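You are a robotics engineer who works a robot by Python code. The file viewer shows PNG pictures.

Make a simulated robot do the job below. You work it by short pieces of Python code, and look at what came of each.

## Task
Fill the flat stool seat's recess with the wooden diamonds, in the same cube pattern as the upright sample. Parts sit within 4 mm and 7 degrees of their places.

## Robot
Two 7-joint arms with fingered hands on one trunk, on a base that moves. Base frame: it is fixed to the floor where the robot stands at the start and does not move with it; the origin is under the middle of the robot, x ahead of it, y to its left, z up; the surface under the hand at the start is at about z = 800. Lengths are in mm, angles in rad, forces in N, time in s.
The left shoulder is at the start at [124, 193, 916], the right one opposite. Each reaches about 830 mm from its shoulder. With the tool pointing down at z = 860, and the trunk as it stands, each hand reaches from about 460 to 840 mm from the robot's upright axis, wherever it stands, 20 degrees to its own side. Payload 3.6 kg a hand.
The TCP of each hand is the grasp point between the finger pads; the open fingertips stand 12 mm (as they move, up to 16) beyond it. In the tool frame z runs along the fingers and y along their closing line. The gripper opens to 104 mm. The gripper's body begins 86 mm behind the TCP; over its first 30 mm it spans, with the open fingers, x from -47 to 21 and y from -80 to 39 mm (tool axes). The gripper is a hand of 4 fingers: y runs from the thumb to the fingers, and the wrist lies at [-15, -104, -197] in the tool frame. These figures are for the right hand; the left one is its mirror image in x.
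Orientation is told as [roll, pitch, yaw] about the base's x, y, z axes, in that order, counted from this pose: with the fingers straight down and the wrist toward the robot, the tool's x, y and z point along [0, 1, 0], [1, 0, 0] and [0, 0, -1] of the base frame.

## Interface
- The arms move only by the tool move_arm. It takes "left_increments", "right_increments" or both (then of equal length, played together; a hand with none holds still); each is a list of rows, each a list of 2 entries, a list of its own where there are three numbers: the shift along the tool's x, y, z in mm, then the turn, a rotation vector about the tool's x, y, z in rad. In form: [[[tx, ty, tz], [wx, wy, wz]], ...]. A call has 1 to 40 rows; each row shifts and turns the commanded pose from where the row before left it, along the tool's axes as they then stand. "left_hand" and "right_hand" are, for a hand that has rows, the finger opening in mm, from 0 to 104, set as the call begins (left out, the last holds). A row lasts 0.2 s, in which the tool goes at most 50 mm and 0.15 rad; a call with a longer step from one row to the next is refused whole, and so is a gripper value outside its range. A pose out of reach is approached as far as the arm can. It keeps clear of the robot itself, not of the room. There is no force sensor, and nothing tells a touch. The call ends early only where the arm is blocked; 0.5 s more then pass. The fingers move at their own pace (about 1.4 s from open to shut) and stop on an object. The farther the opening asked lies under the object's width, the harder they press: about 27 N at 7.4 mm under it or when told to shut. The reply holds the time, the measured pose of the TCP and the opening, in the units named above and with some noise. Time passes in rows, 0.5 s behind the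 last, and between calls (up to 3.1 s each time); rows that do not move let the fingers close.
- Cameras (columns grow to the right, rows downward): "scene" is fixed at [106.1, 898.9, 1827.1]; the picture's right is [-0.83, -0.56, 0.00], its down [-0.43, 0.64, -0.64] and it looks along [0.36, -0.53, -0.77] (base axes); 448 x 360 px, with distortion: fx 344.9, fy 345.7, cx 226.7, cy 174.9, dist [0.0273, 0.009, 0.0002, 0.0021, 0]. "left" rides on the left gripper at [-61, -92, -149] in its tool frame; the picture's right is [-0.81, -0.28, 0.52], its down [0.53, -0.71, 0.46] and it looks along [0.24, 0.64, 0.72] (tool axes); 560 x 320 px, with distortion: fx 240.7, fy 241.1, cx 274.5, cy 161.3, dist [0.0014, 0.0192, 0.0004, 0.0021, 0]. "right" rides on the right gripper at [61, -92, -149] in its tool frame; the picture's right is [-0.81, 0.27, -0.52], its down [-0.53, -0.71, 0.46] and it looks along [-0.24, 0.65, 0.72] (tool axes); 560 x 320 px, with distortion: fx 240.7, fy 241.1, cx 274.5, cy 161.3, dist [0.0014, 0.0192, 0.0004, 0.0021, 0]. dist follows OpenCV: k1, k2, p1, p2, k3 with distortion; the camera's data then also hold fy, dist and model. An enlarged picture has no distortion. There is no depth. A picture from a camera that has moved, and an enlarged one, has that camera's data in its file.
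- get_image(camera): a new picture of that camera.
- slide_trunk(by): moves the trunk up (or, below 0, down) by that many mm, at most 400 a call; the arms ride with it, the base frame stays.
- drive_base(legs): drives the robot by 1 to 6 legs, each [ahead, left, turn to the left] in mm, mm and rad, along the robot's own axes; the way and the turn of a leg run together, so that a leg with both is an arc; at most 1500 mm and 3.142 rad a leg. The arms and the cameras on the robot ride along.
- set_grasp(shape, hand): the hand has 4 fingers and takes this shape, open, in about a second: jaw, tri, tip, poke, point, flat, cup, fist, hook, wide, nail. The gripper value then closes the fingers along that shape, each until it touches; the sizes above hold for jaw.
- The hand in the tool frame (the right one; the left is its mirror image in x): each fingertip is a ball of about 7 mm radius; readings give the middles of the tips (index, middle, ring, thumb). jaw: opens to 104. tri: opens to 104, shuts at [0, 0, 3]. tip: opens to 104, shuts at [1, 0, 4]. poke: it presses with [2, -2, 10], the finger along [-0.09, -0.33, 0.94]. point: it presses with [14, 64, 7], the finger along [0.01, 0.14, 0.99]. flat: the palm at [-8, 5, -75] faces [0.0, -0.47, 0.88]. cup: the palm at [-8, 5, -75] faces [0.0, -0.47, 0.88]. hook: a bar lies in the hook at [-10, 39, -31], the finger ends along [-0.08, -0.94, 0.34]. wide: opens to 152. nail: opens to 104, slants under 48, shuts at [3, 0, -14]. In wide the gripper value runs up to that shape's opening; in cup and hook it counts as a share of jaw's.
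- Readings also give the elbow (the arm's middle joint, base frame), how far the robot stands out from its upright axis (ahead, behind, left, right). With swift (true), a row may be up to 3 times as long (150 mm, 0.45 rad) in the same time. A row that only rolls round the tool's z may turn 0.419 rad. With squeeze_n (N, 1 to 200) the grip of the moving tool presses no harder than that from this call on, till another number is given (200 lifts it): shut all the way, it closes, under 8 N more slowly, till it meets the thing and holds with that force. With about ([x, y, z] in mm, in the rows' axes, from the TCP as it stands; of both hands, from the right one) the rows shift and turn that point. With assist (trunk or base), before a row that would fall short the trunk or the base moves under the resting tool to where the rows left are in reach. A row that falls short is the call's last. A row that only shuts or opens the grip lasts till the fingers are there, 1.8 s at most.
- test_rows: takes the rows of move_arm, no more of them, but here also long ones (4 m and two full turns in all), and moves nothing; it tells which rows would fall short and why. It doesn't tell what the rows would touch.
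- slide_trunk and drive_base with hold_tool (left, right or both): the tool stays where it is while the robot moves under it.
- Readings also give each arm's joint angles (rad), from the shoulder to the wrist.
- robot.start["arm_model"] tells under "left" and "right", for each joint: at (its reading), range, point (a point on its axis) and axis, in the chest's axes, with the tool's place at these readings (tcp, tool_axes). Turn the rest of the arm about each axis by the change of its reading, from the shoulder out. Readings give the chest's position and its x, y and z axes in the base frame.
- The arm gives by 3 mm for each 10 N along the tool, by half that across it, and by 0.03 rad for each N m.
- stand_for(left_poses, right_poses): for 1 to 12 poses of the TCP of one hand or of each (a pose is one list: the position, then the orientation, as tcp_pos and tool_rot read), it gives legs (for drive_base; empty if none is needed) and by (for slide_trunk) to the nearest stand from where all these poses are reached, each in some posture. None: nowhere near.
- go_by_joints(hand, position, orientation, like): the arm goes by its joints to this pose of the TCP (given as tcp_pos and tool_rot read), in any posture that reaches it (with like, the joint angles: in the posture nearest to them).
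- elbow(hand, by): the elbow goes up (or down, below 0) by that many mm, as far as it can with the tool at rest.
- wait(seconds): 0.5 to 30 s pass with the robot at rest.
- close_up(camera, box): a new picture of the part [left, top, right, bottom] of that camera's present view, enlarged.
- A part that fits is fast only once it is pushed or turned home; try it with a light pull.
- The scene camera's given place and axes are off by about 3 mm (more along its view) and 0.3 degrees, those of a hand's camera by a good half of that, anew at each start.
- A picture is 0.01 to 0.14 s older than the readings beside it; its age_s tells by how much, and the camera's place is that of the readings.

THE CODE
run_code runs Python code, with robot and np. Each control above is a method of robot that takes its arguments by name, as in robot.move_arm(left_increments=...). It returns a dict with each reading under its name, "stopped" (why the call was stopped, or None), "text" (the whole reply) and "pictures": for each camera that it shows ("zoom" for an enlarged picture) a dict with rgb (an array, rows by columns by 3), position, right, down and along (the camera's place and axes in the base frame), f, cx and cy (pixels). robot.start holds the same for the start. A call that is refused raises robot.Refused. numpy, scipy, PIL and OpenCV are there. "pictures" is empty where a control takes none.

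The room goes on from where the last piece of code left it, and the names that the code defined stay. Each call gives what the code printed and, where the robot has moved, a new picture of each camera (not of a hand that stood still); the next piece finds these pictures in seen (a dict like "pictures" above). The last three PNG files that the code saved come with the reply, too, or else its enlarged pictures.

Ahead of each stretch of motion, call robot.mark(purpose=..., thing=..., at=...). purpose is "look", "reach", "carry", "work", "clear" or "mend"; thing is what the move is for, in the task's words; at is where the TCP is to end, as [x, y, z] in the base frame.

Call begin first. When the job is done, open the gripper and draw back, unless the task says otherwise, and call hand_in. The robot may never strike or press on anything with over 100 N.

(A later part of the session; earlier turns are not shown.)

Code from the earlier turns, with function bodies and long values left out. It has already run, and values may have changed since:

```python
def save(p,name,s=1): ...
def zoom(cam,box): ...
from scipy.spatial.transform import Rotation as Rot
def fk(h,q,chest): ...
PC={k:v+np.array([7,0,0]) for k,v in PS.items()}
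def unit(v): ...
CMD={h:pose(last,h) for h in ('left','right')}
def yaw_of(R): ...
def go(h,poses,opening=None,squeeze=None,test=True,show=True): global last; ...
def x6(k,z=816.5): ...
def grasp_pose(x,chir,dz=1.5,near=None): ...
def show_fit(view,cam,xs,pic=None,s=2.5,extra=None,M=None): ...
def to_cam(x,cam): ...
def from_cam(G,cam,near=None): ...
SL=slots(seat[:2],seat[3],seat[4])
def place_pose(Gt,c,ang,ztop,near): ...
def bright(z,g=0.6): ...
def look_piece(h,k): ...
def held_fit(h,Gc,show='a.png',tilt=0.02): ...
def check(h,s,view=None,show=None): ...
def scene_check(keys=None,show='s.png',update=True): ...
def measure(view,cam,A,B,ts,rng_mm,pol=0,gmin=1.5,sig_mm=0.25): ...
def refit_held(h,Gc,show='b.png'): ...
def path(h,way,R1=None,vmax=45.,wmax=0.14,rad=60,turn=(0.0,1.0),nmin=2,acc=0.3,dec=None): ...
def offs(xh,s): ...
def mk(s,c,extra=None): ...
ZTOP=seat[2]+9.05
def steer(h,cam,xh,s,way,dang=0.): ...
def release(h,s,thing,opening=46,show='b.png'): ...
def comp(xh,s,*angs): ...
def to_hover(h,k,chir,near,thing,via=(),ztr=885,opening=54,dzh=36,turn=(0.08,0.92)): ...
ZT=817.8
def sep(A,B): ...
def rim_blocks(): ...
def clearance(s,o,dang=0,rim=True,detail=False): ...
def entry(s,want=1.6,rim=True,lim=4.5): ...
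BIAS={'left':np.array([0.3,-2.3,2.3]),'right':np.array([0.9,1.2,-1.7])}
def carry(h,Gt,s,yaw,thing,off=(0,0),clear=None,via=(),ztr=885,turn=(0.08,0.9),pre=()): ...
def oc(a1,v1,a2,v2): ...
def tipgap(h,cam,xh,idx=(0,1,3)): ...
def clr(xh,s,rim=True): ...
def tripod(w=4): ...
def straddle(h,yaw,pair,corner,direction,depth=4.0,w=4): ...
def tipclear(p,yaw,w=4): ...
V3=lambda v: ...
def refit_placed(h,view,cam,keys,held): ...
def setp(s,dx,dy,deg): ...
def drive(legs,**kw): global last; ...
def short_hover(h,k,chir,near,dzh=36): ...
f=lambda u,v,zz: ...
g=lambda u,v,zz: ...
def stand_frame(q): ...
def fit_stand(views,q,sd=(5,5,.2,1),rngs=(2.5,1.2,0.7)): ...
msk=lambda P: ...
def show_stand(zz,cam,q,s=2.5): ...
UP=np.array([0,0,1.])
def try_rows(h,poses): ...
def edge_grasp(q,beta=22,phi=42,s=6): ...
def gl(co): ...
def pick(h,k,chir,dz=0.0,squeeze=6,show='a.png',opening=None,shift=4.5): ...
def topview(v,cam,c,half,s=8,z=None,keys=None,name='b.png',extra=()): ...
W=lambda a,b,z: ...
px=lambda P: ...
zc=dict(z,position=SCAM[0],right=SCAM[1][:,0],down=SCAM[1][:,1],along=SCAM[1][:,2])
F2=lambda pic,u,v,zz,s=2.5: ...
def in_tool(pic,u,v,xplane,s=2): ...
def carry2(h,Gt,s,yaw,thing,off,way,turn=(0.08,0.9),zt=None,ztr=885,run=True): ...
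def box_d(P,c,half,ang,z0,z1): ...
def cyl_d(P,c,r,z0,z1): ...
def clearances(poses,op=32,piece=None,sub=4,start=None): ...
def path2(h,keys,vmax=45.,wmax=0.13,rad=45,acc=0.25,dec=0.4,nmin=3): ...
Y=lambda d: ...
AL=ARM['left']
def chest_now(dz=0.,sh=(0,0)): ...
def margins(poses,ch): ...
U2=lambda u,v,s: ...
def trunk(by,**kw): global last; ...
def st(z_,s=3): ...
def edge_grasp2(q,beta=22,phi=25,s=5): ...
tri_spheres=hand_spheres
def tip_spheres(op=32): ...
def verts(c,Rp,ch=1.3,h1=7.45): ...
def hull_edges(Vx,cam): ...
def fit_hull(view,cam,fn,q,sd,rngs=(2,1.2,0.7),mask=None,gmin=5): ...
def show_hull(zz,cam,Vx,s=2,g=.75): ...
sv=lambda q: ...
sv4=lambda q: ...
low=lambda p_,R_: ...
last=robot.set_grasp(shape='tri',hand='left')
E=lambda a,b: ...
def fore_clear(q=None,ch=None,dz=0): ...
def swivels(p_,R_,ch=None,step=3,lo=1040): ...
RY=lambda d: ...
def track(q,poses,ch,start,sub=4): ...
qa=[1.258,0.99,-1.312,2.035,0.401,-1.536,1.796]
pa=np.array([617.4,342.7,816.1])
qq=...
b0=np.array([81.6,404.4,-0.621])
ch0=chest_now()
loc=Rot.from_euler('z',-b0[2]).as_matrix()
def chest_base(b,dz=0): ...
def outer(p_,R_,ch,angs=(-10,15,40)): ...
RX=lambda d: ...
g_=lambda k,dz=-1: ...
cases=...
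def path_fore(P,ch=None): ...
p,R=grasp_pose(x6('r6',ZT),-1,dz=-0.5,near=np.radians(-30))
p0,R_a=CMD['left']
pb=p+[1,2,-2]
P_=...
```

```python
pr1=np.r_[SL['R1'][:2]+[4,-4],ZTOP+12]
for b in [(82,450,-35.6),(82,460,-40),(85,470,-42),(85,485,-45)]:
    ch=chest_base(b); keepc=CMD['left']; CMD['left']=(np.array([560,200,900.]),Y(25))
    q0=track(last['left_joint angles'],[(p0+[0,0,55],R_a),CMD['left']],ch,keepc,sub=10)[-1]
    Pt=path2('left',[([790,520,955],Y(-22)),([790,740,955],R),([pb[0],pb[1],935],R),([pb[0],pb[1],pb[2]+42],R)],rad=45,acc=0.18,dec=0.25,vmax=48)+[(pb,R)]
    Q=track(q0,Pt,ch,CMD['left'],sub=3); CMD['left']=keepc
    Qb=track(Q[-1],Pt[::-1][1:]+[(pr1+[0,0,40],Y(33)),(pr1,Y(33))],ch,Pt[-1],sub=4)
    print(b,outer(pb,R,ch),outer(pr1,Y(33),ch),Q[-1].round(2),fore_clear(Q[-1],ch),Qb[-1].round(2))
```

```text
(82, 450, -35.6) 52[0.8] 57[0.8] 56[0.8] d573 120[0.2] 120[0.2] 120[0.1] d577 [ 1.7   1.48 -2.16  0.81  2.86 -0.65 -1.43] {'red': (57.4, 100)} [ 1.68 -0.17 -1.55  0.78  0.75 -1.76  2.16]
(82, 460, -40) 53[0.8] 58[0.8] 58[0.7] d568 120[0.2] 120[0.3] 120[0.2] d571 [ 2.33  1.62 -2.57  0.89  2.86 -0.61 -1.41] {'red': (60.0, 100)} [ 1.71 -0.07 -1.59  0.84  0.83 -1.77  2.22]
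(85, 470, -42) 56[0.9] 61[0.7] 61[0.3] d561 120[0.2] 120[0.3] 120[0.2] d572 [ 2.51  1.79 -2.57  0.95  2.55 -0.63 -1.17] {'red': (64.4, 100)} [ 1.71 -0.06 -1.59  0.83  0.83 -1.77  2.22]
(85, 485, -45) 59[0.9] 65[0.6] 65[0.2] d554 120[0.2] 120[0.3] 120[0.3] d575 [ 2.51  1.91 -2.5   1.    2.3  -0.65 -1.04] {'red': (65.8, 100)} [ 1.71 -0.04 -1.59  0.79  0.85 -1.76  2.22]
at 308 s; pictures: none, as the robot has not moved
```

```python
def outer1(p_,R_,ch,angs=(-45,-30,-15,0,15)):
    r_=AL.solve(p_,R_,ch,False,72)
    if r_ is None: return 'far'
    q1,m1,E_=r_; S_=ch[0]+ch[1]@AL.S; t_=unit(p_+R_@AL.wt-S_); l_=unit(np.cross(UP,t_)); u_=np.cross(t_,l_)
    a_=np.degrees(np.arctan2((E_-S_)@u_,(E_-S_)@l_)); o=[]
    for an in angs:
        i=np.abs(a_-an).argmin(); o.append('%d[%.2f j%d q6 %.1f]'%(min([v_[0] for v_ in fore_clear(q1[i],ch).values()]+[120]),m1[i].min(),m1[i].argmin()+1,q1[i,5]))
    return ' '.join(o)
for b in [(82,404,-35.6),(82,450,-35.6),(82,470,-40)]:
    ch=chest_base(b); print(b)
    for nm,(p_,R_) in {'grasp':(pb,R),'hover':(pb+[0,0,42],R),'high':(pb+[0,0,120],R),'back':(np.array([790,700,955.]),R),'skew':(pb,Y(-22)),'roll':(pb,R@RY(6))}.items(): print('   ',nm,outer1(p_,R_,ch))
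```

```text
(82, 404, -35.6)
    grasp 14[0.38 j4 q6 -1.1] 19[0.38 j4 q6 -1.1] 23[0.38 j4 q6 -1.0] 26[0.38 j4 q6 -1.0] 28[0.38 j4 q6 -0.9]
    hover 28[0.61 j4 q6 -1.2] 37[0.61 j4 q6 -1.1] 44[0.61 j4 q6 -1.1] 49[0.61 j4 q6 -1.0] 53[0.51 j5 q6 -0.9]
    high 63[0.63 j6 q6 -1.4] 76[0.74 j6 q6 -1.3] 87[0.79 j4 q6 -1.2] 96[0.77 j1 q6 -1.1] 104[0.19 j1 q6 -1.0]
    back 25[0.62 j6 q6 -1.4] 42[0.77 j6 q6 -1.2] 58[0.92 j6 q6 -1.1] 74[0.66 j1 q6 -0.9] 85[-0.43 j1 q6 -0.8]
    skew 18[0.67 j4 q6 -1.1] 24[0.67 j4 q6 -1.0] 29[0.67 j4 q6 -0.9] 32[0.67 j4 q6 -0.8] 34[0.58 j5 q6 -0.7]
    roll 17[0.70 j4 q6 -1.1] 23[0.70 j4 q6 -1.0] 28[0.70 j4 q6 -0.9] 31[0.70 j4 q6 -0.8] 33[0.57 j5 q6 -0.7]
(82, 450, -35.6)
    grasp 39[0.79 j4 q6 -1.1] 46[0.79 j4 q6 -1.0] 51[0.79 j4 q6 -0.9] 55[0.79 j4 q6 -0.8] 57[0.56 j5 q6 -0.7]
    hover 45[0.78 j6 q6 -1.2] 55[0.90 j6 q6 -1.1] 63[0.91 j4 q6 -1.0] 70[0.90 j5 q6 -0.9] 74[0.61 j5 q6 -0.8]
    high 73[0.64 j6 q6 -1.4] 88[0.78 j6 q6 -1.2] 100[0.92 j6 q6 -1.1] 110[0.56 j1 q6 -1.0] 118[-0.10 j1 q6 -0.8]
    back 27[0.65 j6 q6 -1.4] 47[0.80 j6 q6 -1.2] 64[0.97 j6 q6 -1.0] 80[0.59 j1 q6 -0.9] 85[-0.85 j1 q6 -0.7]
    skew 35[0.93 j6 q6 -1.1] 43[0.94 j4 q6 -1.0] 49[0.94 j4 q6 -0.8] 52[0.94 j4 q6 -0.7] 54[0.73 j5 q6 -0.6]
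    roll 34[0.92 j6 q6 -1.1] 42[0.96 j4 q6 -1.0] 47[0.96 j4 q6 -0.8] 51[0.96 j4 q6 -0.7] 53[0.71 j5 q6 -0.6]
(82, 470, -40)
    grasp 42[0.84 j6 q6 -1.2] 50[0.89 j4 q6 -1.0] 56[0.89 j4 q6 -0.9] 60[0.89 j4 q6 -0.8] 62[0.62 j5 q6 -0.7]
    hover 47[0.76 j6 q6 -1.2] 58[0.89 j6 q6 -1.1] 66[1.00 j4 q6 -1.0] 74[0.80 j1 q6 -0.9] 79[0.51 j1 q6 -0.7]
    high 72[0.62 j6 q6 -1.4] 88[0.76 j6 q6 -1.2] 101[0.77 j1 q6 -1.1] 113[0.42 j1 q6 -1.0] 118[-0.03 j1 q6 -0.8]
    back 23[0.62 j6 q6 -1.4] 45[0.78 j6 q6 -1.2] 62[0.93 j1 q6 -1.1] 79[0.41 j1 q6 -0.9] 85[-0.39 j1 q6 -0.7]
    skew 38[0.91 j6 q6 -1.1] 47[1.03 j4 q6 -1.0] 53[1.03 j4 q6 -0.8] 57[0.90 j1 q6 -0.7] 59[0.70 j1 q6 -0.6]
    roll 36[0.90 j6 q6 -1.1] 45[1.03 j6 q6 -1.0] 51[1.05 j4 q6 -0.8] 55[0.88 j1 q6 -0.7] 57[0.69 j1 q6 -0.6]
at 308 s; pictures: none, as the robot has not moved
```

```python
def r6path(Rf,route,pb):
    if route=='back': keys=[(p0+[0,0,55],R_a),([610,290,915],Y(12)),([785,520,950],Y(-20)),([780,740,950],Rf),([pb[0],pb[1],930],Rf)]
    else: keys=[(p0+[0,0,55],R_a),([610,290,890],Y(5)),([590,470,885],Y(-35)),([552,620,885],Y(-40)),([548,830,895],Y(-40)),([700,850,900],Rf),([pb[0],pb[1],890],Rf)]
    return path2('left',keys+[([pb[0],pb[1],pb[2]+40],Rf)],rad=45,acc=0.18,dec=0.25,vmax=48)
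for route in ('back','front'):
    for nm,Rf in [('square',R),('skew5',Y(-26.7)),('skew8',Y(-23.7))]:
        P_=r6path(Rf,route,pb); tail=[(pb+[0,0,k_],Rf) for k_ in (30,18,8,0,-3)]
        print(route,nm,len(P_),clearances(P_+tail,op=54),try_rows('left',P_+tail).split('\n')[0][:200])
```

```text
back square 25 {'red': (34.2, 22, (-61, -92, -149)), 'wall': (37.1, 15, (9, 48, -34))} left hand would fall short: row 24 (row 24: joint 5 at its end (1 is at the shoulder); short by 14.0 mm and 0.0 rad; another posture of the arm reaches the last pose; with assist the robot looks for a
back skew5 26 {'red': (24.6, 23, (-61, -92, -149)), 'wall': (37.2, 16, (9, 48, -34))} left hand would fall short: row 26, 27, 28, 29, 30 (row 26: joint 3, 5 at its end (1 is at the shoulder); short by 4.0 mm and 0.0 rad; another posture of the arm reaches the last pose; with assist the
back skew8 26 {'red': (18.9, 23, (-61, -92, -149)), 'wall': (37.1, 16, (9, 48, -34))} left hand would fall short: row 27, 28, 29, 30 (row 27: joint 3, 5 at its end (1 is at the shoulder); short by 7.0 mm and 0.0 rad; another posture of the arm reaches the last pose; with assist the rob
front square 33 {'block': (20.2, 23, (9, 32, 4)), 'red': (18.0, 21, (27, 32, -52)), 'trig': (9.5, 22, (9, 48, -34)), 'yellow': (26.2, 19, (27, 32, -52)), 'tray': (36.2, 18, (0, -37, 3))} every row is in reach
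front skew5 33 {'block': (19.6, 18, (9, 32, 4)), 'red': (17.6, 22, (9, 48, -34)), 'trig': (9.5, 21, (9, 48, -34)), 'yellow': (26.2, 19, (27, 32, -52)), 'tray': (36.1, 18, (0, -37, 3))} every row is in reach
front skew8 33 {'block': (19.9, 18, (9, 32, 4)), 'red': (17.3, 22, (9, 48, -34)), 'trig': (9.5, 21, (9, 48, -34)), 'yellow': (25.9, 19, (27, 32, -52)), 'tray': (36.1, 18, (0, -37, 3))} every row is in reach
at 308 s; pictures: scene
```

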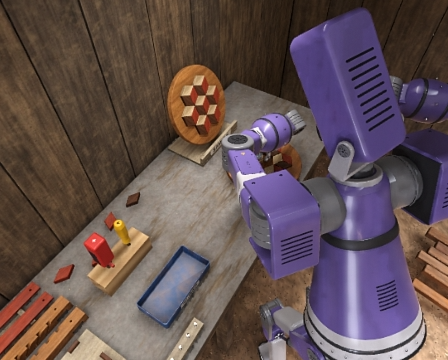

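```python
keys=[(p0+[0,0,52],R_a),([605,290,885],Y(5)),([590,460,880],Y(-35)),([540,620,878],Y(-48)),([535,835,890],Y(-45)),([700,850,895],R),([pb[0],pb[1],890],R),([pb[0],pb[1],pb[2]+42],R)]
P_=path2('left',keys,rad=55,acc=0.16,dec=0.22,vmax=48); tail=[(pb+[0,0,k_],R) for k_ in (30,18,8,0,-3)]
print(len(P_),clearances(P_+tail,op=50)); pf=path_fore(P_+tail[:-1]); print(pf); t=try_rows('left',P_+tail); print(t)
if 'every row' in t and min(pf[0][:len(P_)])>25:
    robot.mark(purpose='reach',thing='red wooden diamond',at=p.tolist())
    go('left',P_,opening=50); print(last['left_joint angles'],last['left_elbow'],fore_clear(),fore_clear(dz=-35))
    x,v,cam,zz=look_piece('left','r6')
    x7,v7,cam7,z7=look_piece('left','r7'); z7['rgb']=bright(z7); save(show_fit(v7,cam7,[x7],z7,2),'a.png')
    save(bright(zoom('scene',[30,200,180,320]),.75),'s.png',2.5)
```

```text
33 {'block': (26.2, 24, (-9, 30, 4)), 'red': (30.7, 22, (27, 32, -52)), 'trig': (22.8, 22, (9, 47, -34)), 'yellow': (38.7, 19, (27, 32, -52)), 'tray': (28.5, 18, (0, -35, 3))}
([120, 120, 120, 120, 120, 120, 120, 120, 120, 120, 117.5, 116.5, 119.6, 119.4, 119.4, 117.5, 106.5, 101.1, 94.7, 98.1, 104.9, 120, 120, 120, 120, 120, 120, 114.8, 100.5, 85.5, 70.2, 60.8, 56.7, 46.9, 41.5, 38.7, 37.0], array([ 495.,  711., 1170.]), array([-1.15,  1.86,  0.11,  0.51,  0.9 ,  0.95,  1.41]))
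every row is in reach
left fingertips at the last pose, as now bent (base frame): [[789.0, 786.0, 806.0], [799.0, 802.0, 807.0], [777.0, 835.0, 867.0], [744.0, 825.0, 808.0]]
left t 315.1 n 33 tcp [769.8 809.6 855.5] err [-0.6  -1.87 -1.8 ] rot err [-7.   2.  -3.9] w 47.8 stop None
[0.351, 1.449, -0.382, 0.641, -0.586, 0.885, 1.881] [444.4, 760.0, 1149.5] {'red': (54.1, 100)} {'red': (38.9, 100)}
r6 seen [772.12 812.99 815.91] 88.41 vs map [ 0.4 -0.3] {'B0': '7/7', 'B1': '19/19', 'T2': '19/19', 'V2': '4/4', 'T3': '8/8'}
r7 seen [726.08 712.75 816.5 ] -80.46 vs map [1.6 0.7] {'T0': '19/19', 'T1': '19/19', 'B2': '19/19', 'V2': '4/4', 'T3': '19/19', 'V3': '4/4'}
at 315 s; pictures: scene, left, a.png, s.png
```

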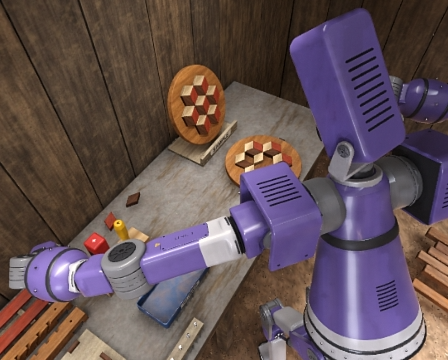

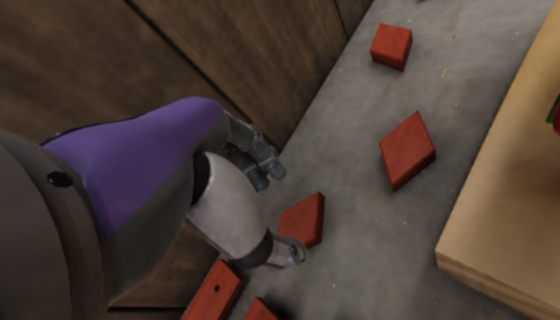

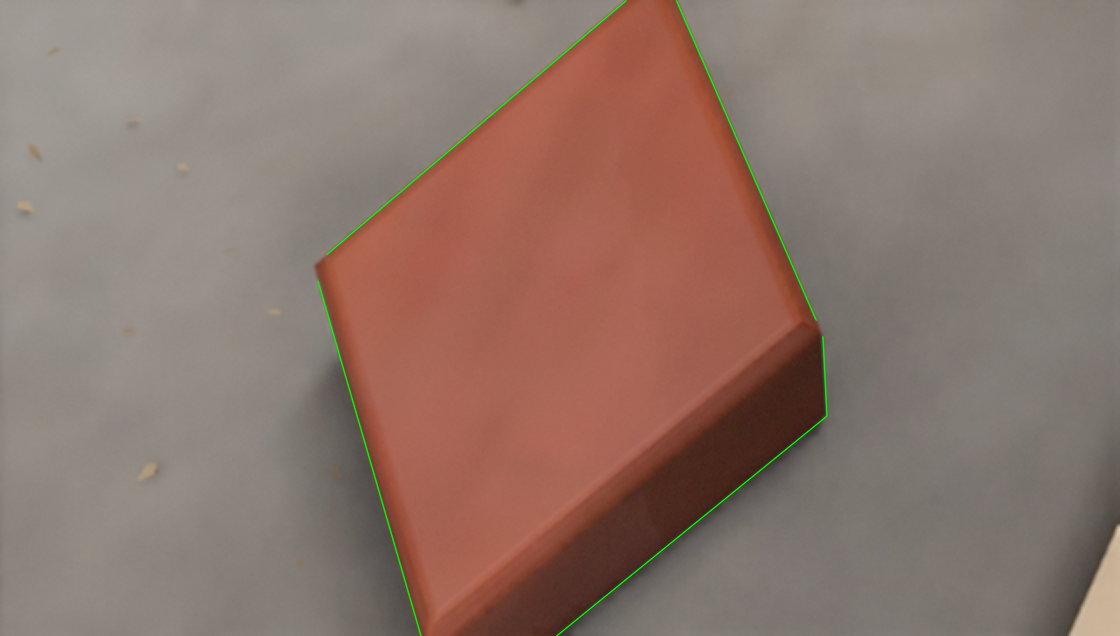

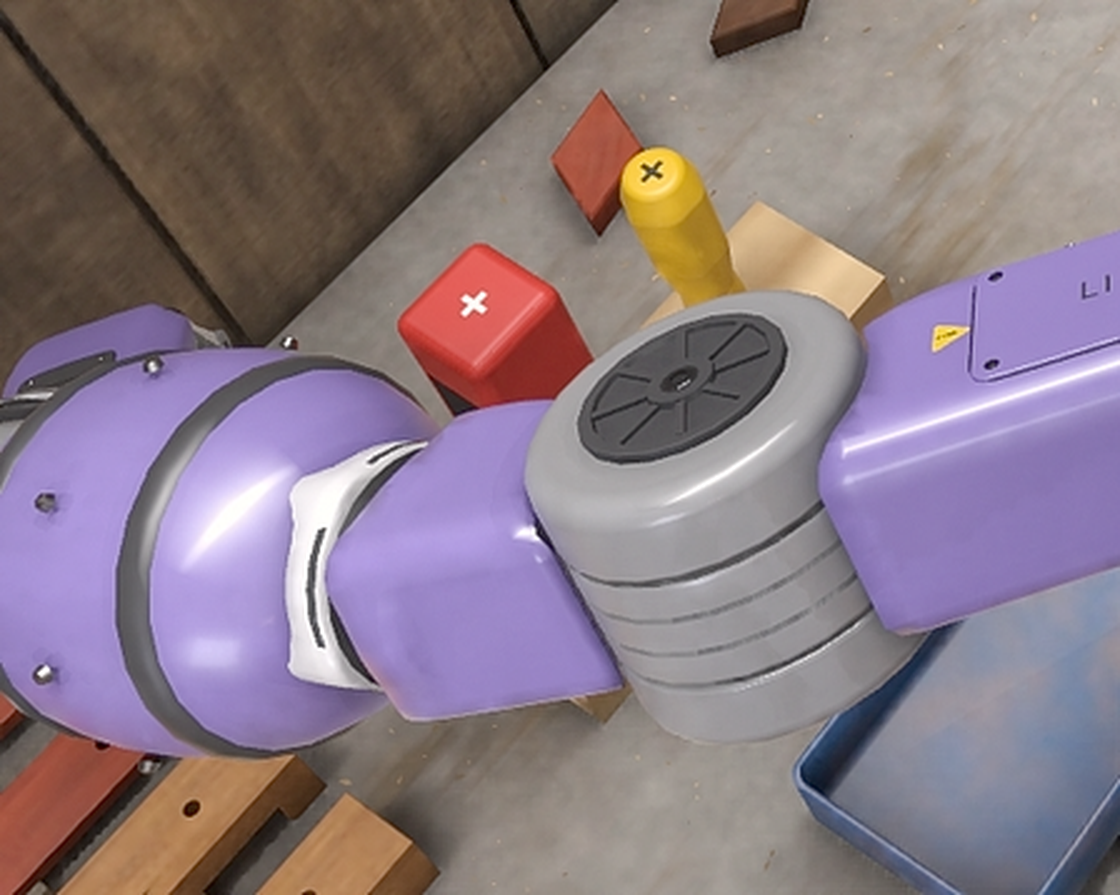

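```python
PC['r7']=np.array([725.7,713.0,x7[3]])
GtL,GcL=pick('left','r6',-1,dz=-0.7,opening=54,shift=4.0); print(last['left_joint angles'],last['left_elbow'],fore_clear())
```

```text
r6 seen [772.11 812.99 815.92] 88.41 vs map [ 0.4 -0.3] {'B0': '7/7', 'B1': '19/19', 'T2': '19/19', 'V2': '4/4', 'T3': '8/8'}
left t 316.3 n 4 tcp [768.3 808.4 816. ] err [-2.84 -3.42 -1.28] rot err [-9.2  2.1 -2.5] w 53.2 stop None
left t 317.6 n 1 tcp [768.5 808.6 816.3] err [-2.64 -3.22 -0.98] rot err [-7.5  1.1 -2.5] w 29.5 stop None
[[-8.7, 20.1, 5.2], [8.0, 21.4, 4.0], [25.1, -7.5, -56.9], [-0.3, -26.4, 3.0]]
held [770.8  812.85 816.  ] 87.37 {'B1': '19/19', 'T2': '18/18', 'V2': '4/4'} in tool [ 5.31 -0.51 -0.47]
[0.654, 1.286, -0.456, 0.428, -0.803, 0.956, 1.824] [456.1, 736.4, 1110.1] {'red': (27.2, 125)}
at 318 s; pictures: scene, left, a.png
```

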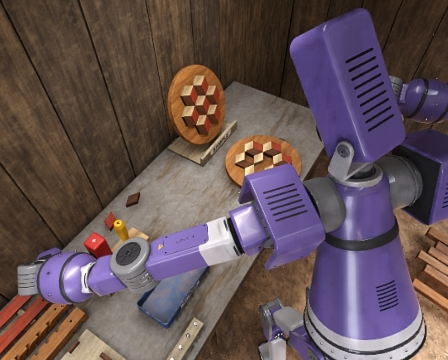

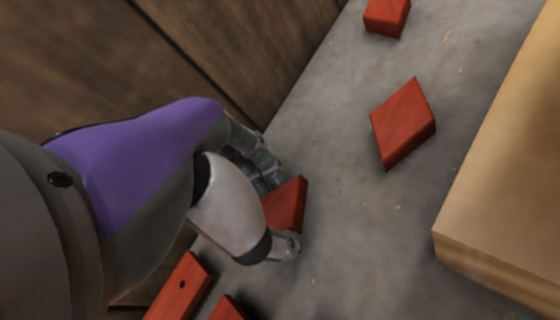

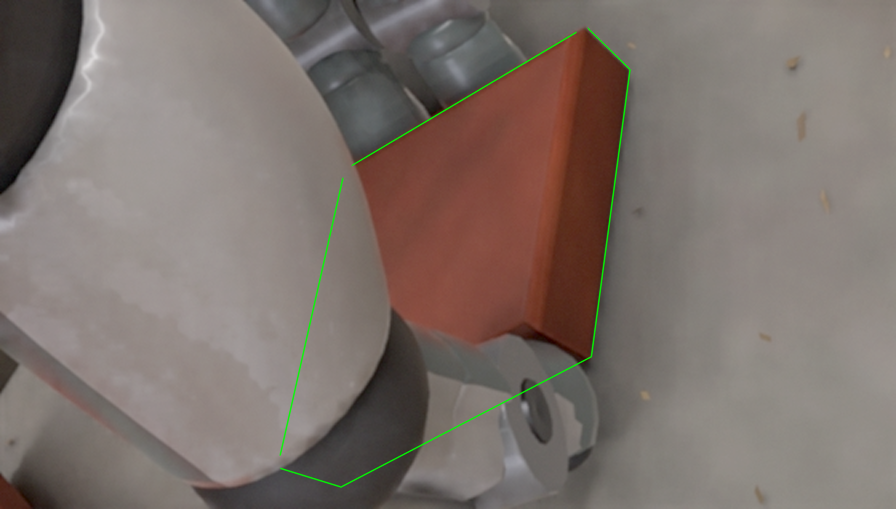

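```python
BIAS['left']=np.array([-2.2,-3.5,4.6]); p0,R_a=CMD['left']
e=entry('R1',2.0,rim=False,lim=3)
pR,RR_=place_pose(GtL,SL['R1'][:2]+e,SL['R1'][2],ZTOP+22,np.radians(32)); pR=pR-BIAS['left']
keys=[(p0+[0,0,72],R_a),([700,848,895],R_a),([535,835,890],Y(-45)),([540,620,880],Y(-48)),([590,460,878],Y(-35)),([605,290,878],Y(3)),([pR[0],pR[1],875],RR_),(pR,RR_)]
P_=path2('left',keys,rad=55,acc=0.2,dec=0.25,vmax=48); tail=[(pR-[0,0,k_],RR_) for k_ in (6,12)]
print(len(P_),clearances(P_,op=32,piece=GtL)); pf=path_fore(P_); print(pf); t=try_rows('left',P_+tail); print(t)
```

```text
entry [-0.25  0.  ] {'L2': 1.21, 'L3': 1.5, 'D1': 0.7, 'L1': -0.14, 'D2': 1.41, 'L4': -0.16}
34 {'block': (30.3, 7, (-21, 14, 10)), 'red': (30.7, 10, (27, 32, -52)), 'trig': (26.1, 10, (9, 42, -34)), 'yellow': (38.7, 13, (27, 32, -52)), 'tray': (26.1, 12, (5, -1, 8))}
([34.0, 44.6, 63.2, 90.0, 110.0, 120, 120, 120, 120, 120, 120, 105.4, 98.7, 95.2, 101.3, 106.3, 116.9, 118.6, 119.6, 120, 120, 120, 120, 120, 120, 120, 120, 120, 120, 120, 120, 120, 120, 120], array([ 487.,  332., 1127.]), array([ 1.79,  0.05, -1.75,  1.17,  0.99, -1.78,  2.38]))
every row is in reach
left fingertips at the last pose, as now bent (base frame): [[573.0, 102.0, 837.0], [564.0, 117.0, 838.0], [532.0, 116.0, 899.0], [530.0, 84.0, 839.0]]
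at 318 s; pictures: scene
```

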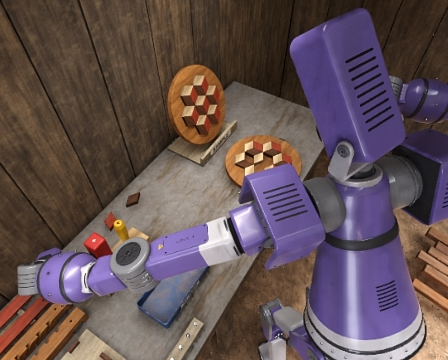

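```python
out=scene_check(['L4','D2','L1','D1','L2','R2'],show='s.png')
e=entry('R1',2.0,rim=False,lim=3)
robot.mark(purpose='carry',thing='red wooden diamond',at=[SL['R1'][0],SL['R1'][1],ZTOP+13])
go('left',P_); print(last['left_fingertips'],last['left_joint angles'],last['left_elbow'])
if last['left_width']>25:
    xh,vp,cam=held_fit('left',GcL); comp(xh,'R1',30,90); clr(xh,'R1',False); print(tipgap('left',cam,xh))
```

```text
L4 off [ 1.26 -0.87] deg -0.03 B0:-0.28(19) T1:-0.22(19) T2:-0.06(19) B3:-0.07(14) sd [0.07 0.11]
D2 off [ 0.7  -0.77] deg -0.28 B0:-0.08(19) T2:-0.09(19) T3:0.03(19) sd [0.13 0.09]
L1 off [-0.39 -0.58] deg -0.35 T1:-0.09(19) T2:-0.01(19) B3:-0.06(12) sd [0.08 0.11]
D1 off [0.63 0.4 ] deg -0.75 T2:-0.04(19) T3:0.01(19) sd [0.16 0.13]
L2 off [0.54 0.26] deg 0.04 T1:-0.01(19) T2:-0.00(19) sd [0.09 0.12]
R2 off [ 0.55 -0.33] deg 0.38 T3:0.00(19) sd [0.2  0.11]
entry [ 0.   -0.25] {'L2': 0.91, 'L3': 1.76, 'D1': 0.95, 'L1': -0.24, 'D2': 0.96, 'L4': -0.29}
left t 325.3 n 34 tcp [552.   99.5 854.3] err [-1.51 -0.87  2.78] rot err [-9.2 -2.5 -7.3] w 30.4 stop None
[[-8.8, 20.1, 3.5], [9.0, 21.0, 3.7], [25.5, -3.9, -64.6], [-0.3, -26.4, 3.0]] [1.738, 0.056, -1.66, 1.18, 0.895, -1.829, 2.349] [482.8, 337.7, 1115.2]
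cam corr [ 0.29 -1.9   1.87] [ 2.8  2.1 -0.3] sd [0.09 0.07 0.12] n 252 inl 212
    | R5.B0:0.4 R5.T3:-0.1 L5.T1:0.2 L5.T2:-0.0 L5.T3:0.0 R2.T0:0.6 R2.T1:0.1 L2.T2:-0.0 L2.T3:-0.0 L3.B1:0.1 L3.T3:0.4 D3.T0:-0.0 D3.T1:-0.2 D5.T0:-0.1 L1.B1:-0.0 L1.T2:0.2 D2.T0:0.0 L4.T0:0.0 L4.B1:0.3
held [549.3  101.07 856.19] 152.53 slip [0.78 0.45 0.13] [ 0.27 -0.38  0.25] {'B1': '19/19', 'T2': '18/18', 'V2': '4/4'} sd [0.3  0.22 0.39]
along {30: 0.77, 90: -0.11} deg -0.11 top over tops 21.61 tilt [-0.5  0.5]
clear {'L2': 0.29, 'L3': 2.13, 'D1': 0.83, 'L1': -1.08, 'D2': 1.12, 'L4': 0.62}
[11.07  11.366 10.499]
at 325 s; pictures: scene, left, s.png, a.png
```

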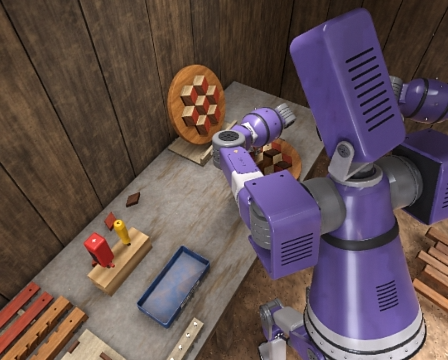

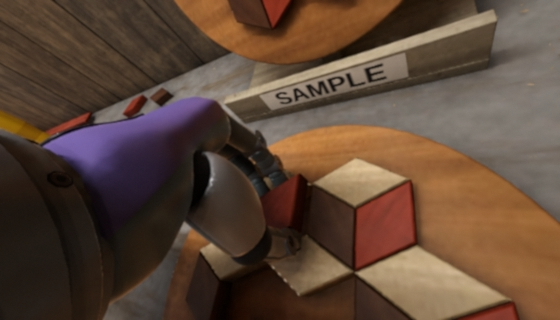

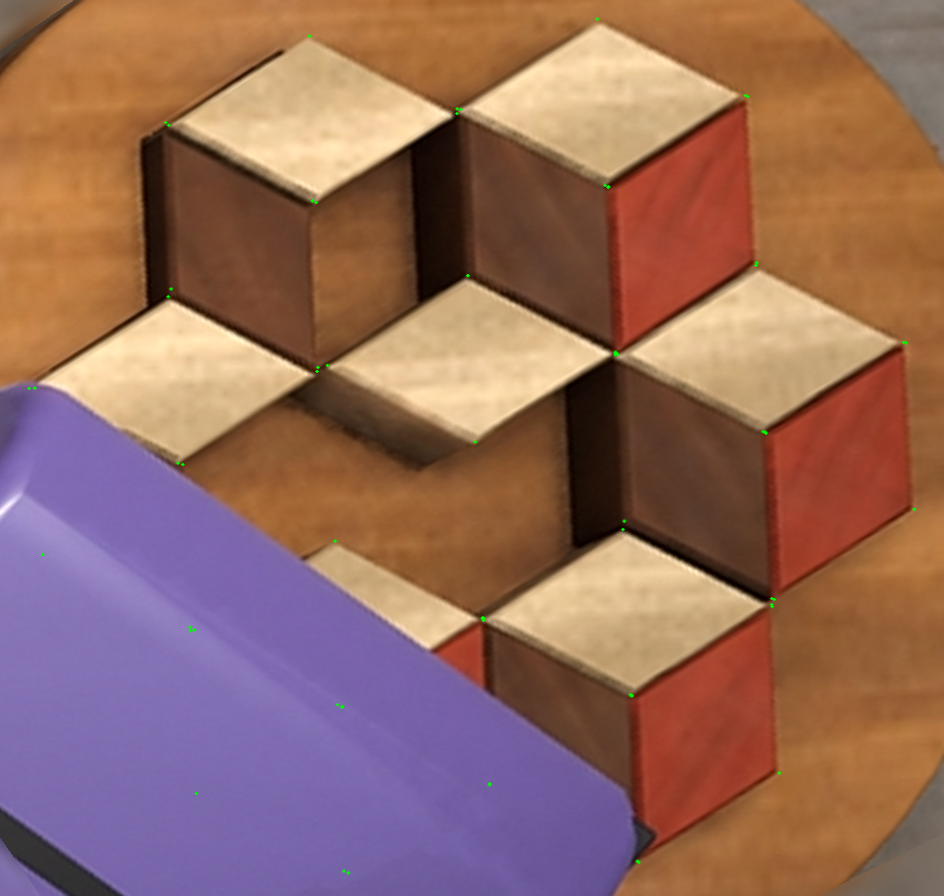

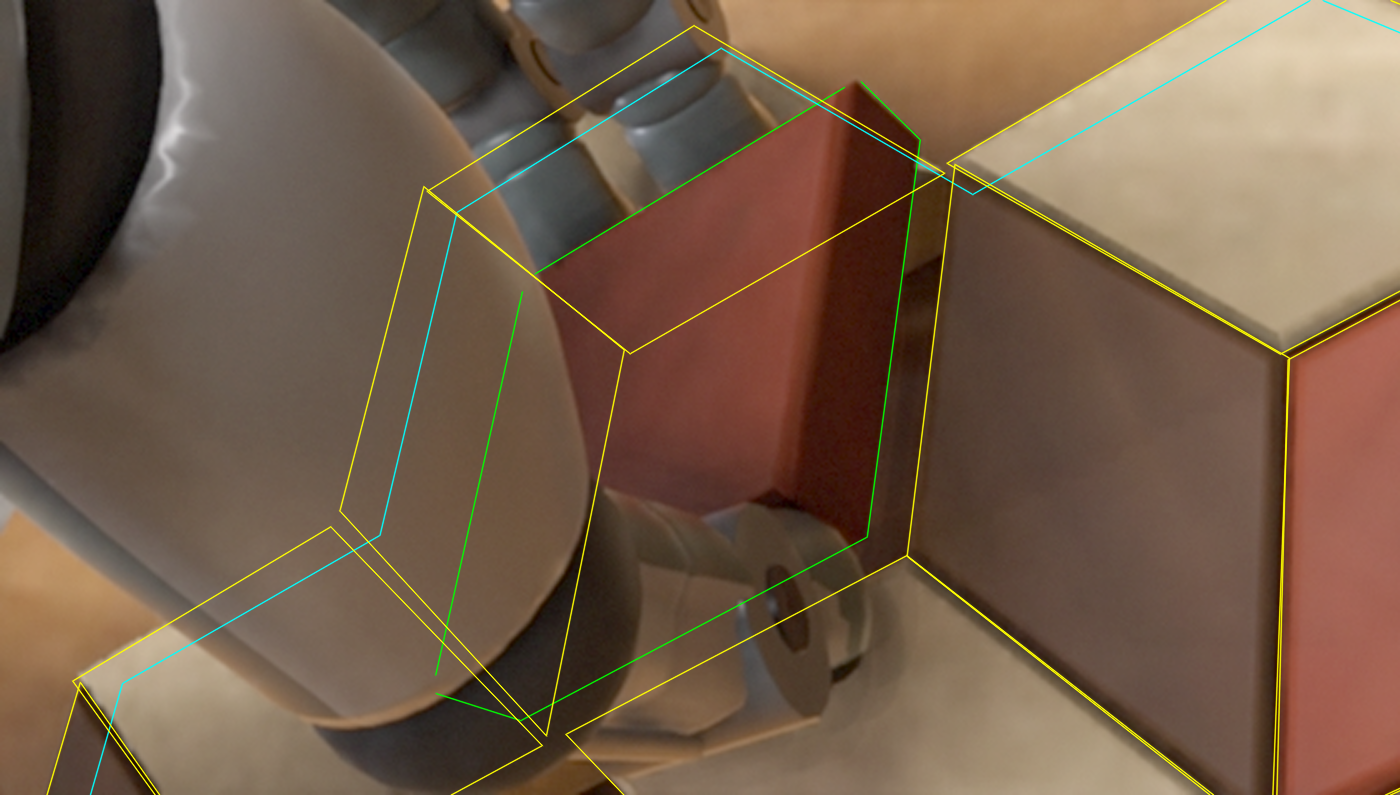

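```python
GcL=to_cam(xh,cam); E=lambda a,b:oc(30,a,90,b)
def flat(x): y=x.copy(); y[4:]*=0.5; return y
steer('left',cam,flat(xh),'R1',[(E(-0.2,-0.2),19.5),(E(-0.2,-0.2),17.2),(E(-0.2,-0.2),16.2)])
xh,vp,cam=held_fit('left',GcL,tilt=0.01); comp(xh,'R1',30,90); clr(xh,'R1',False)
```

```text
left t 326.2 n 3 tcp [550.5  97.9 848.4] err [-1.88 -2.26  2.29] rot err [-5.8 -0.3 -4.2] w 30.4 stop None
cam corr [-0.2  -1.29  1.47] [ 1.6  0.7 -0.4] sd [0.09 0.07 0.12] n 248 inl 202
    | R5.B0:0.6 R5.T3:-0.2 L5.T1:0.1 L5.T2:-0.0 L5.T3:0.1 R2.T0:0.6 R2.T1:0.0 L2.T2:-0.0 L2.T3:-0.1 L3.B1:0.0 L3.T3:0.4 D3.T0:-0.0 D3.T1:-0.2 D5.T0:-0.1 L1.T2:0.2 D2.T0:0.0 L4.T0:0.0 L4.B1:0.2
held [548.17 100.73 850.55] 152.79 slip [ 0.01 -0.06  0.08] [-0.01  0.02  0.09] {'B1': '15/15', 'T2': '18/18', 'V2': '4/4'} sd [0.24 0.22 0.39]
along {30: -0.37, 90: -0.33} deg 0.15 top over tops 15.96 tilt [-0.3  0.7]
clear {'L2': 1.07, 'L3': 1.92, 'D1': 1.01, 'L1': -0.09, 'D2': 0.85, 'L4': -0.6}
at 326 s; pictures: scene, left, a.png
```

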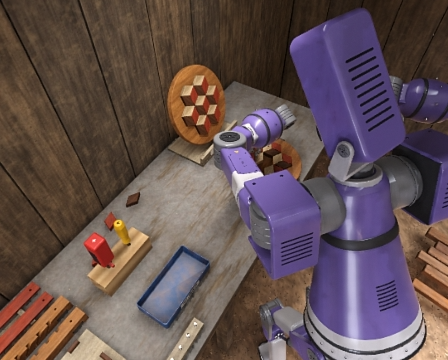

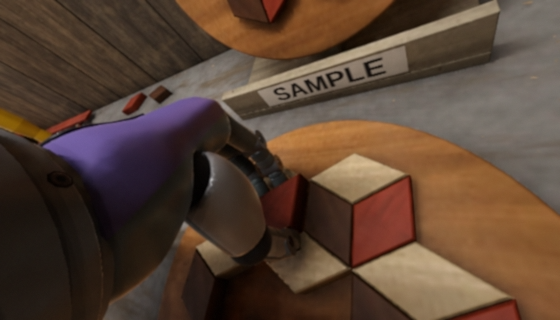

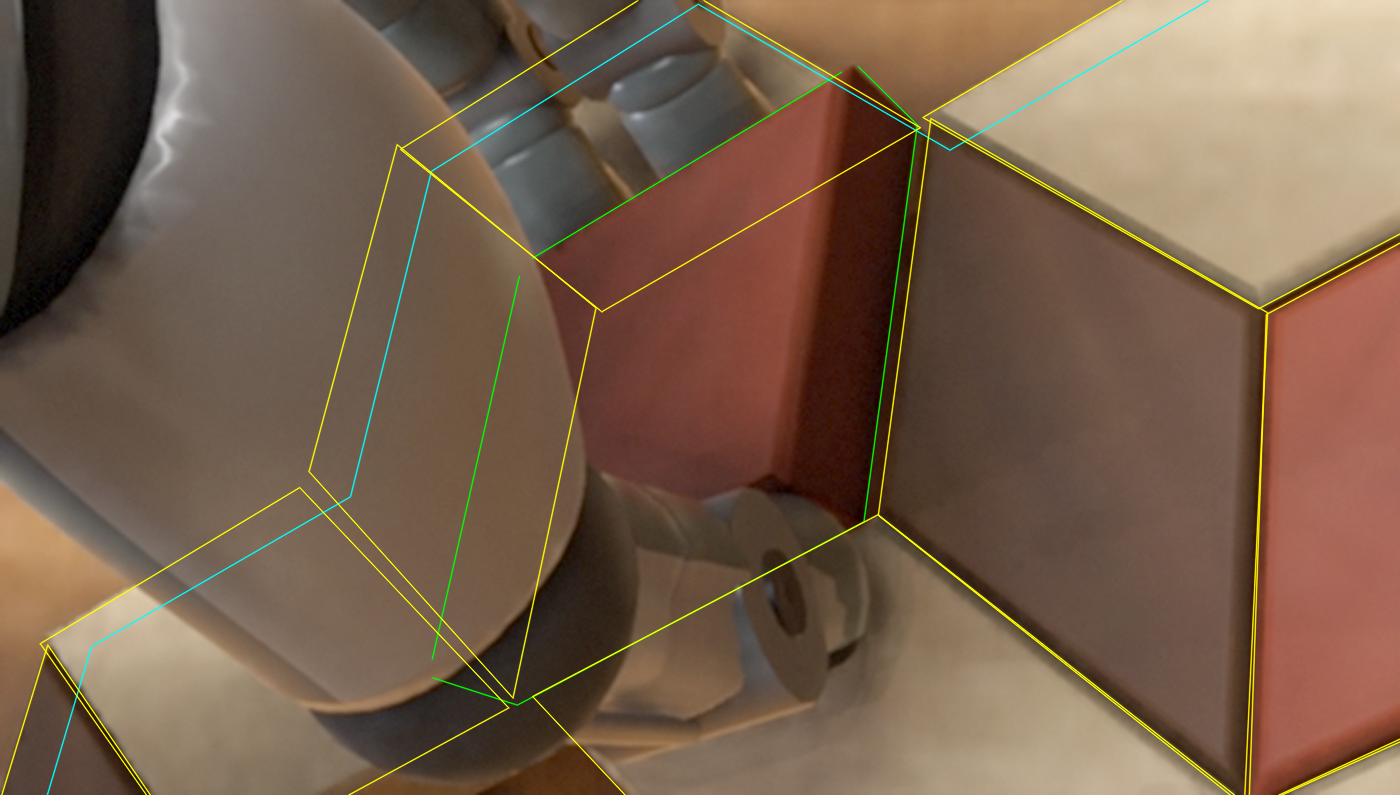

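```python
GcL=to_cam(xh,cam)
steer('left',cam,flat(xh),'R1',[(E(0.5,-0.2),15.5),(E(1.2,-0.2),15.0),(E(1.3,-0.2),14.3),(E(1.1,-0.2),13.7)])
setp('L1',0.1,0.1,0)
xh,vp,cam=held_fit('left',GcL,tilt=0.015); comp(xh,'R1',30,90); refit_placed('left',vp,cam,['L4','D2'],[xh]); clr(xh,'R1',False); print(last['left_fingertips'])
```

```text
left t 327.1 n 4 tcp [553.2  99.3 845.8] err [-0.68 -1.02  1.95] rot err [-5.8 -0.3 -1.5] w 30.4 stop None
cam corr [-0.54 -2.09  2.53] [1.7 1.5 0.5] sd [0.09 0.07 0.12] n 224 inl 187
    | R5.B0:0.4 R5.T3:-0.1 L5.T1:0.1 L5.T2:0.0 L5.T3:0.0 R2.T0:0.6 R2.T1:0.1 L2.T2:-0.0 L2.T3:-0.1 L3.B1:0.1 L3.T3:0.4 D3.T0:-0.0 D3.T1:-0.2 D5.T0:-0.1 L1.T2:-0.0 L4.T0:0.0 L4.B1:0.2
held [550.2   99.93 848.99] 153.08 slip [ 0.37 -0.72 -0.01] [ 0.28  0.37 -0.12] {'B1': '14/19', 'T2': '18/18'} sd [0.28 0.23 0.39]
along {30: 0.98, 90: -1.13} deg 0.44 top over tops 14.4 tilt [0.1 0.6]
L4 off [ 1.16 -0.96] deg -0.32 {'T0': '13/13', 'B1': '15/17', 'V1': '0/4'} sd [0.05 0.1 ]
D2 off [ 0.7  -0.77] deg -0.28 {} sd [0.6 0.6]
clear {'L2': -0.44, 'L3': 3.36, 'D1': 1.76, 'L1': -0.61, 'D2': -0.0, 'L4': 0.57}
[[-8.8, 20.1, 3.5], [9.0, 21.0, 3.7], [25.5, -3.9, -64.6], [-0.3, -26.4, 3.0]]
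at 327 s; pictures: scene, a.png
```

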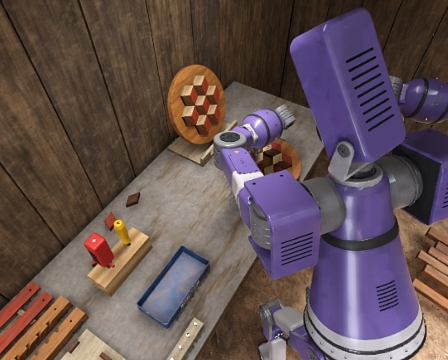

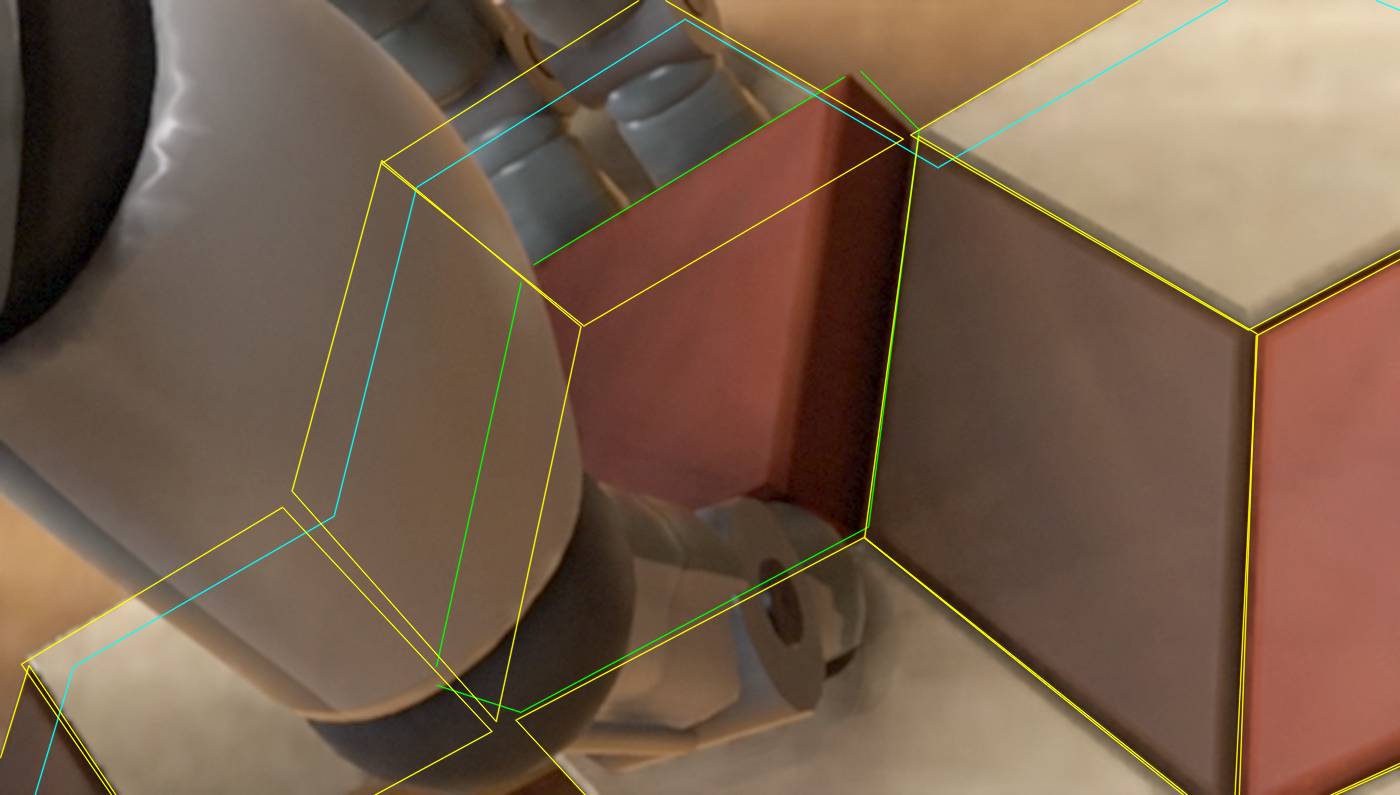

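```python
xh=from_cam(GcL,cam); comp(xh,'R1',30,90)
steer('left',cam,flat(xh),'R1',[(E(0.5,-0.3),13.8),(E(0.5,-0.3),13.4)])
go('left',[CMD['left']],opening=0,squeeze=1)
release('left','R1','red wooden diamond',opening=42)
```

```text
along {30: 0.98, 90: -0.5} deg 0.16 top over tops 14.42 tilt [-0.3  0.7]
left t 327.6 n 2 tcp [552.   98.1 846.4] err [-1.09 -2.34  3.57] rot err [-4.2 -2.8  1.2] w 30.4 stop None
left t 328.3 n 1 tcp [552.   98.4 846.7] err [-1.09 -2.04  3.87] rot err [-5.3 -1.1  3.2] w 28.1 stop None
left t 329.8 n 1 tcp [549.8  99.9 846.6] err [-3.29 -0.54  3.77] rot err [-3.3 -2.2  3.2] w 47.3 stop None
at 330 s; pictures: scene, left, b.png
```

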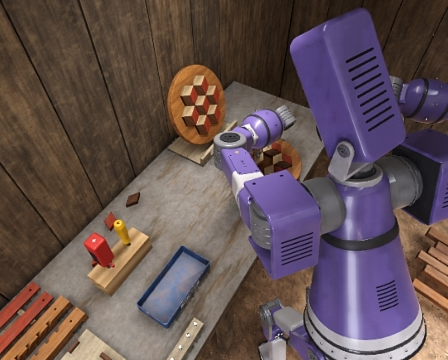

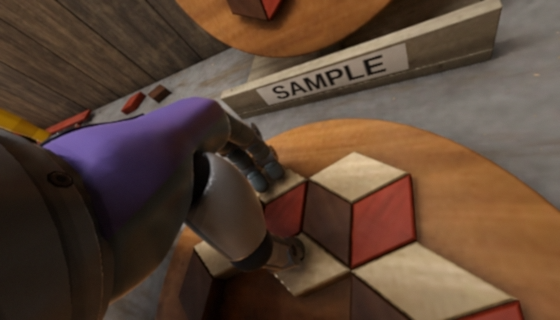

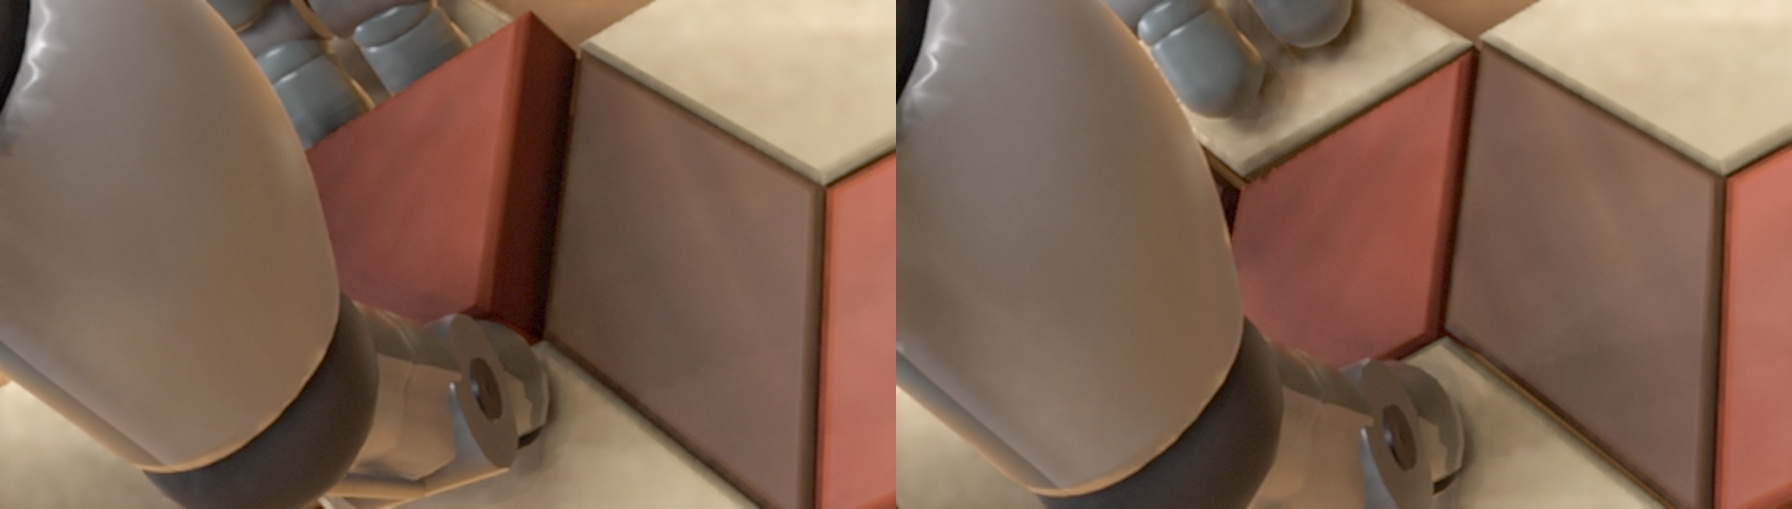

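```python
hand_spheres=tip_spheres
a7=np.degrees(PC['r7'][2]); print('normal',a7+120)
for yw in (40,48,55):
    for ro in (35,45,52):
        R_=Y(yw)@RY(ro); p_=np.r_[PC['r7'][:2],809.5]-R_@[-0.4,-1,3.5]
        S=hand_spheres(50); tab=((p_+S[:,:3]@R_.T)[:,2]-S[:,3]-800)
        print(yw,ro,clearances([(p_,R_)],op=50,start=(p_-R_[:,2]*30+[0,0,15],R_)),'table',np.sort(tab)[:4].round(0))
        print('      ',[outer(p_,R_,chest_base(b)) for b in [(100,200,-35.6),(105,230,-35.6),(105,260,-45)]])
hand_spheres=tri_spheres
for yw in (48,55):
    for ro in (20,30):
        R_=Y(yw)@RY(ro); p_=np.r_[PC['r7'][:2],814]; print('tri',yw,ro,clearances([(p_,R_)],op=50,start=(p_-R_[:,2]*30+[0,0,15],R_)))
for yw,pi_,ro in [(100,30,0),(105,30,8),(110,25,8)]:
    R_=Y(yw)@RX(-pi_)@RY(ro); p_=np.r_[PC['r7'][:2],829]; print('drag',yw,pi_,ro,clearances([(p_,R_)],op=0,start=(p_+[0,0,25],R_)),[outer(p_,R_,chest_base(b)) for b in [(100,200,-35.6),(105,230,-35.6)]])
```

```text
normal 39.54022042149248
40 35 {'block': (13.9, 0, (0, -42, -21)), 'yellow': (24.9, 0, (15, -65, -145))} table [ 2.  2. 14. 18.]
       ['7[0.8] 6[0.9] 14[0.9] d557', '-3[0.7] -3[0.8] 9[0.8] d540', '-8[0.6] -6[0.7] 8[0.1] d525']
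40 45 {'block': (14.5, 0, (0, -35, 3)), 'yellow': (37.6, 0, (35, -60, -100))} table [ 2.  2. 12. 16.]
       ['24[0.7] 21[0.8] 27[0.8] d571', '12[0.6] 9[0.7] 19[0.8] d555', '7[0.5] 3[0.6] 14[0.8] d541']
40 52 {'block': (14.5, 0, (0, -35, 3))} table [ 2.  2. 10. 13.]
       ['40[0.7] 37[0.7] 42[0.7] d582', '27[0.6] 22[0.6] 31[0.7] d567', '20[0.5] 14[0.6] 25[0.7] d553']
48 35 {'block': (17.5, 0, (0, -35, 3)), 'yellow': (34.3, 0, (35, -60, -100))} table [ 2.  2. 14. 18.]
       ['7[0.7] 10[0.8] 21[0.8] d573', '-4[0.6] -2[0.7] 12[0.8] d556', '-9[0.6] -5[0.7] 12[0.7] d542']
48 45 {'block': (17.6, 0, (0, -35, 3))} table [ 2.  2. 12. 16.]
       ['32[0.6] 32[0.6] 39[0.6] d590', '17[0.6] 16[0.6] 26[0.8] d575', '8[0.5] 9[0.6] 25[0.8] d561']
48 52 {'block': (17.7, 0, (0, -35, 3))} table [ 2.  2. 10. 13.]
       ['far', '35[0.6] 35[0.6] 43[0.6] d590', '24[0.5] 23[0.6] 36[0.7] d575']
55 35 {'block': (20.6, 0, (0, -35, 3)), 'yellow': (42.2, 0, (35, -60, -100))} table [ 2.  2. 14. 18.]
       ['14[0.6] 17[0.6] 26[0.6] d588', '0[0.6] 3[0.7] 15[0.8] d572', '-6[0.5] 0[0.6] 15[0.8] d557']
55 45 {'block': (20.7, 0, (0, -35, 3)), 'wall': (39.1, 0, (15, -104, -197))} table [ 2.  2. 12. 16.]
       ['far', '28[0.5] 29[0.5] 38[0.5] d594', '15[0.5] 17[0.6] 31[0.7] d579']
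55 52 {'block': (20.8, 0, (0, -35, 3)), 'wall': (23.2, 0, (15, -104, -197))} table [ 2.  2. 10. 13.]
       ['far', 'far', '38[0.5] 38[0.5] 47[0.5] d595']
tri 48 20 {'block': (13.7, 0, (0, -42, -21)), 'red': (36.4, 0, (35, -60, -100)), 'yellow': (0.5, 0, (15, -104, -197))}
tri 48 30 {'block': (15.8, 0, (0, -35, 3)), 'yellow': (25.1, 0, (15, -65, -145))}
tri 55 20 {'block': (18.1, 0, (0, -42, -21)), 'red': (40.9, 0, (35, -20, -95)), 'yellow': (12.8, 0, (15, -104, -197))}
tri 55 30 {'block': (18.9, 0, (0, -35, 3)), 'yellow': (33.1, 0, (35, -60, -100))}
drag 100 30 0 {'block': (15.0, 0, (27, 12, -42)), 'red': (26.2, 0, (27, 32, -52)), 'yellow': (27.2, 0, (37, 10, -100)), 'wall': (43.5, 0, (-61, -92, -149))} ['45[0.4] 43[0.5] 48[0.6] d579', '31[0.3] 27[0.4] 37[0.5] d565']
drag 105 30 8 {'block': (22.8, 0, (27, 12, -42)), 'red': (34.3, 0, (27, 32, -52)), 'yellow': (44.7, 0, (37, 10, -100)), 'wall': (13.3, 0, (-61, -92, -149))} ['far', 'far']
drag 110 25 8 {'block': (23.3, 0, (27, 12, -42)), 'red': (32.9, 0, (27, 32, -52)), 'wall': (5.4, 0, (-61, -92, -149))} ['far', 'far']
at 330 s; pictures: none, as the robot has not moved
```

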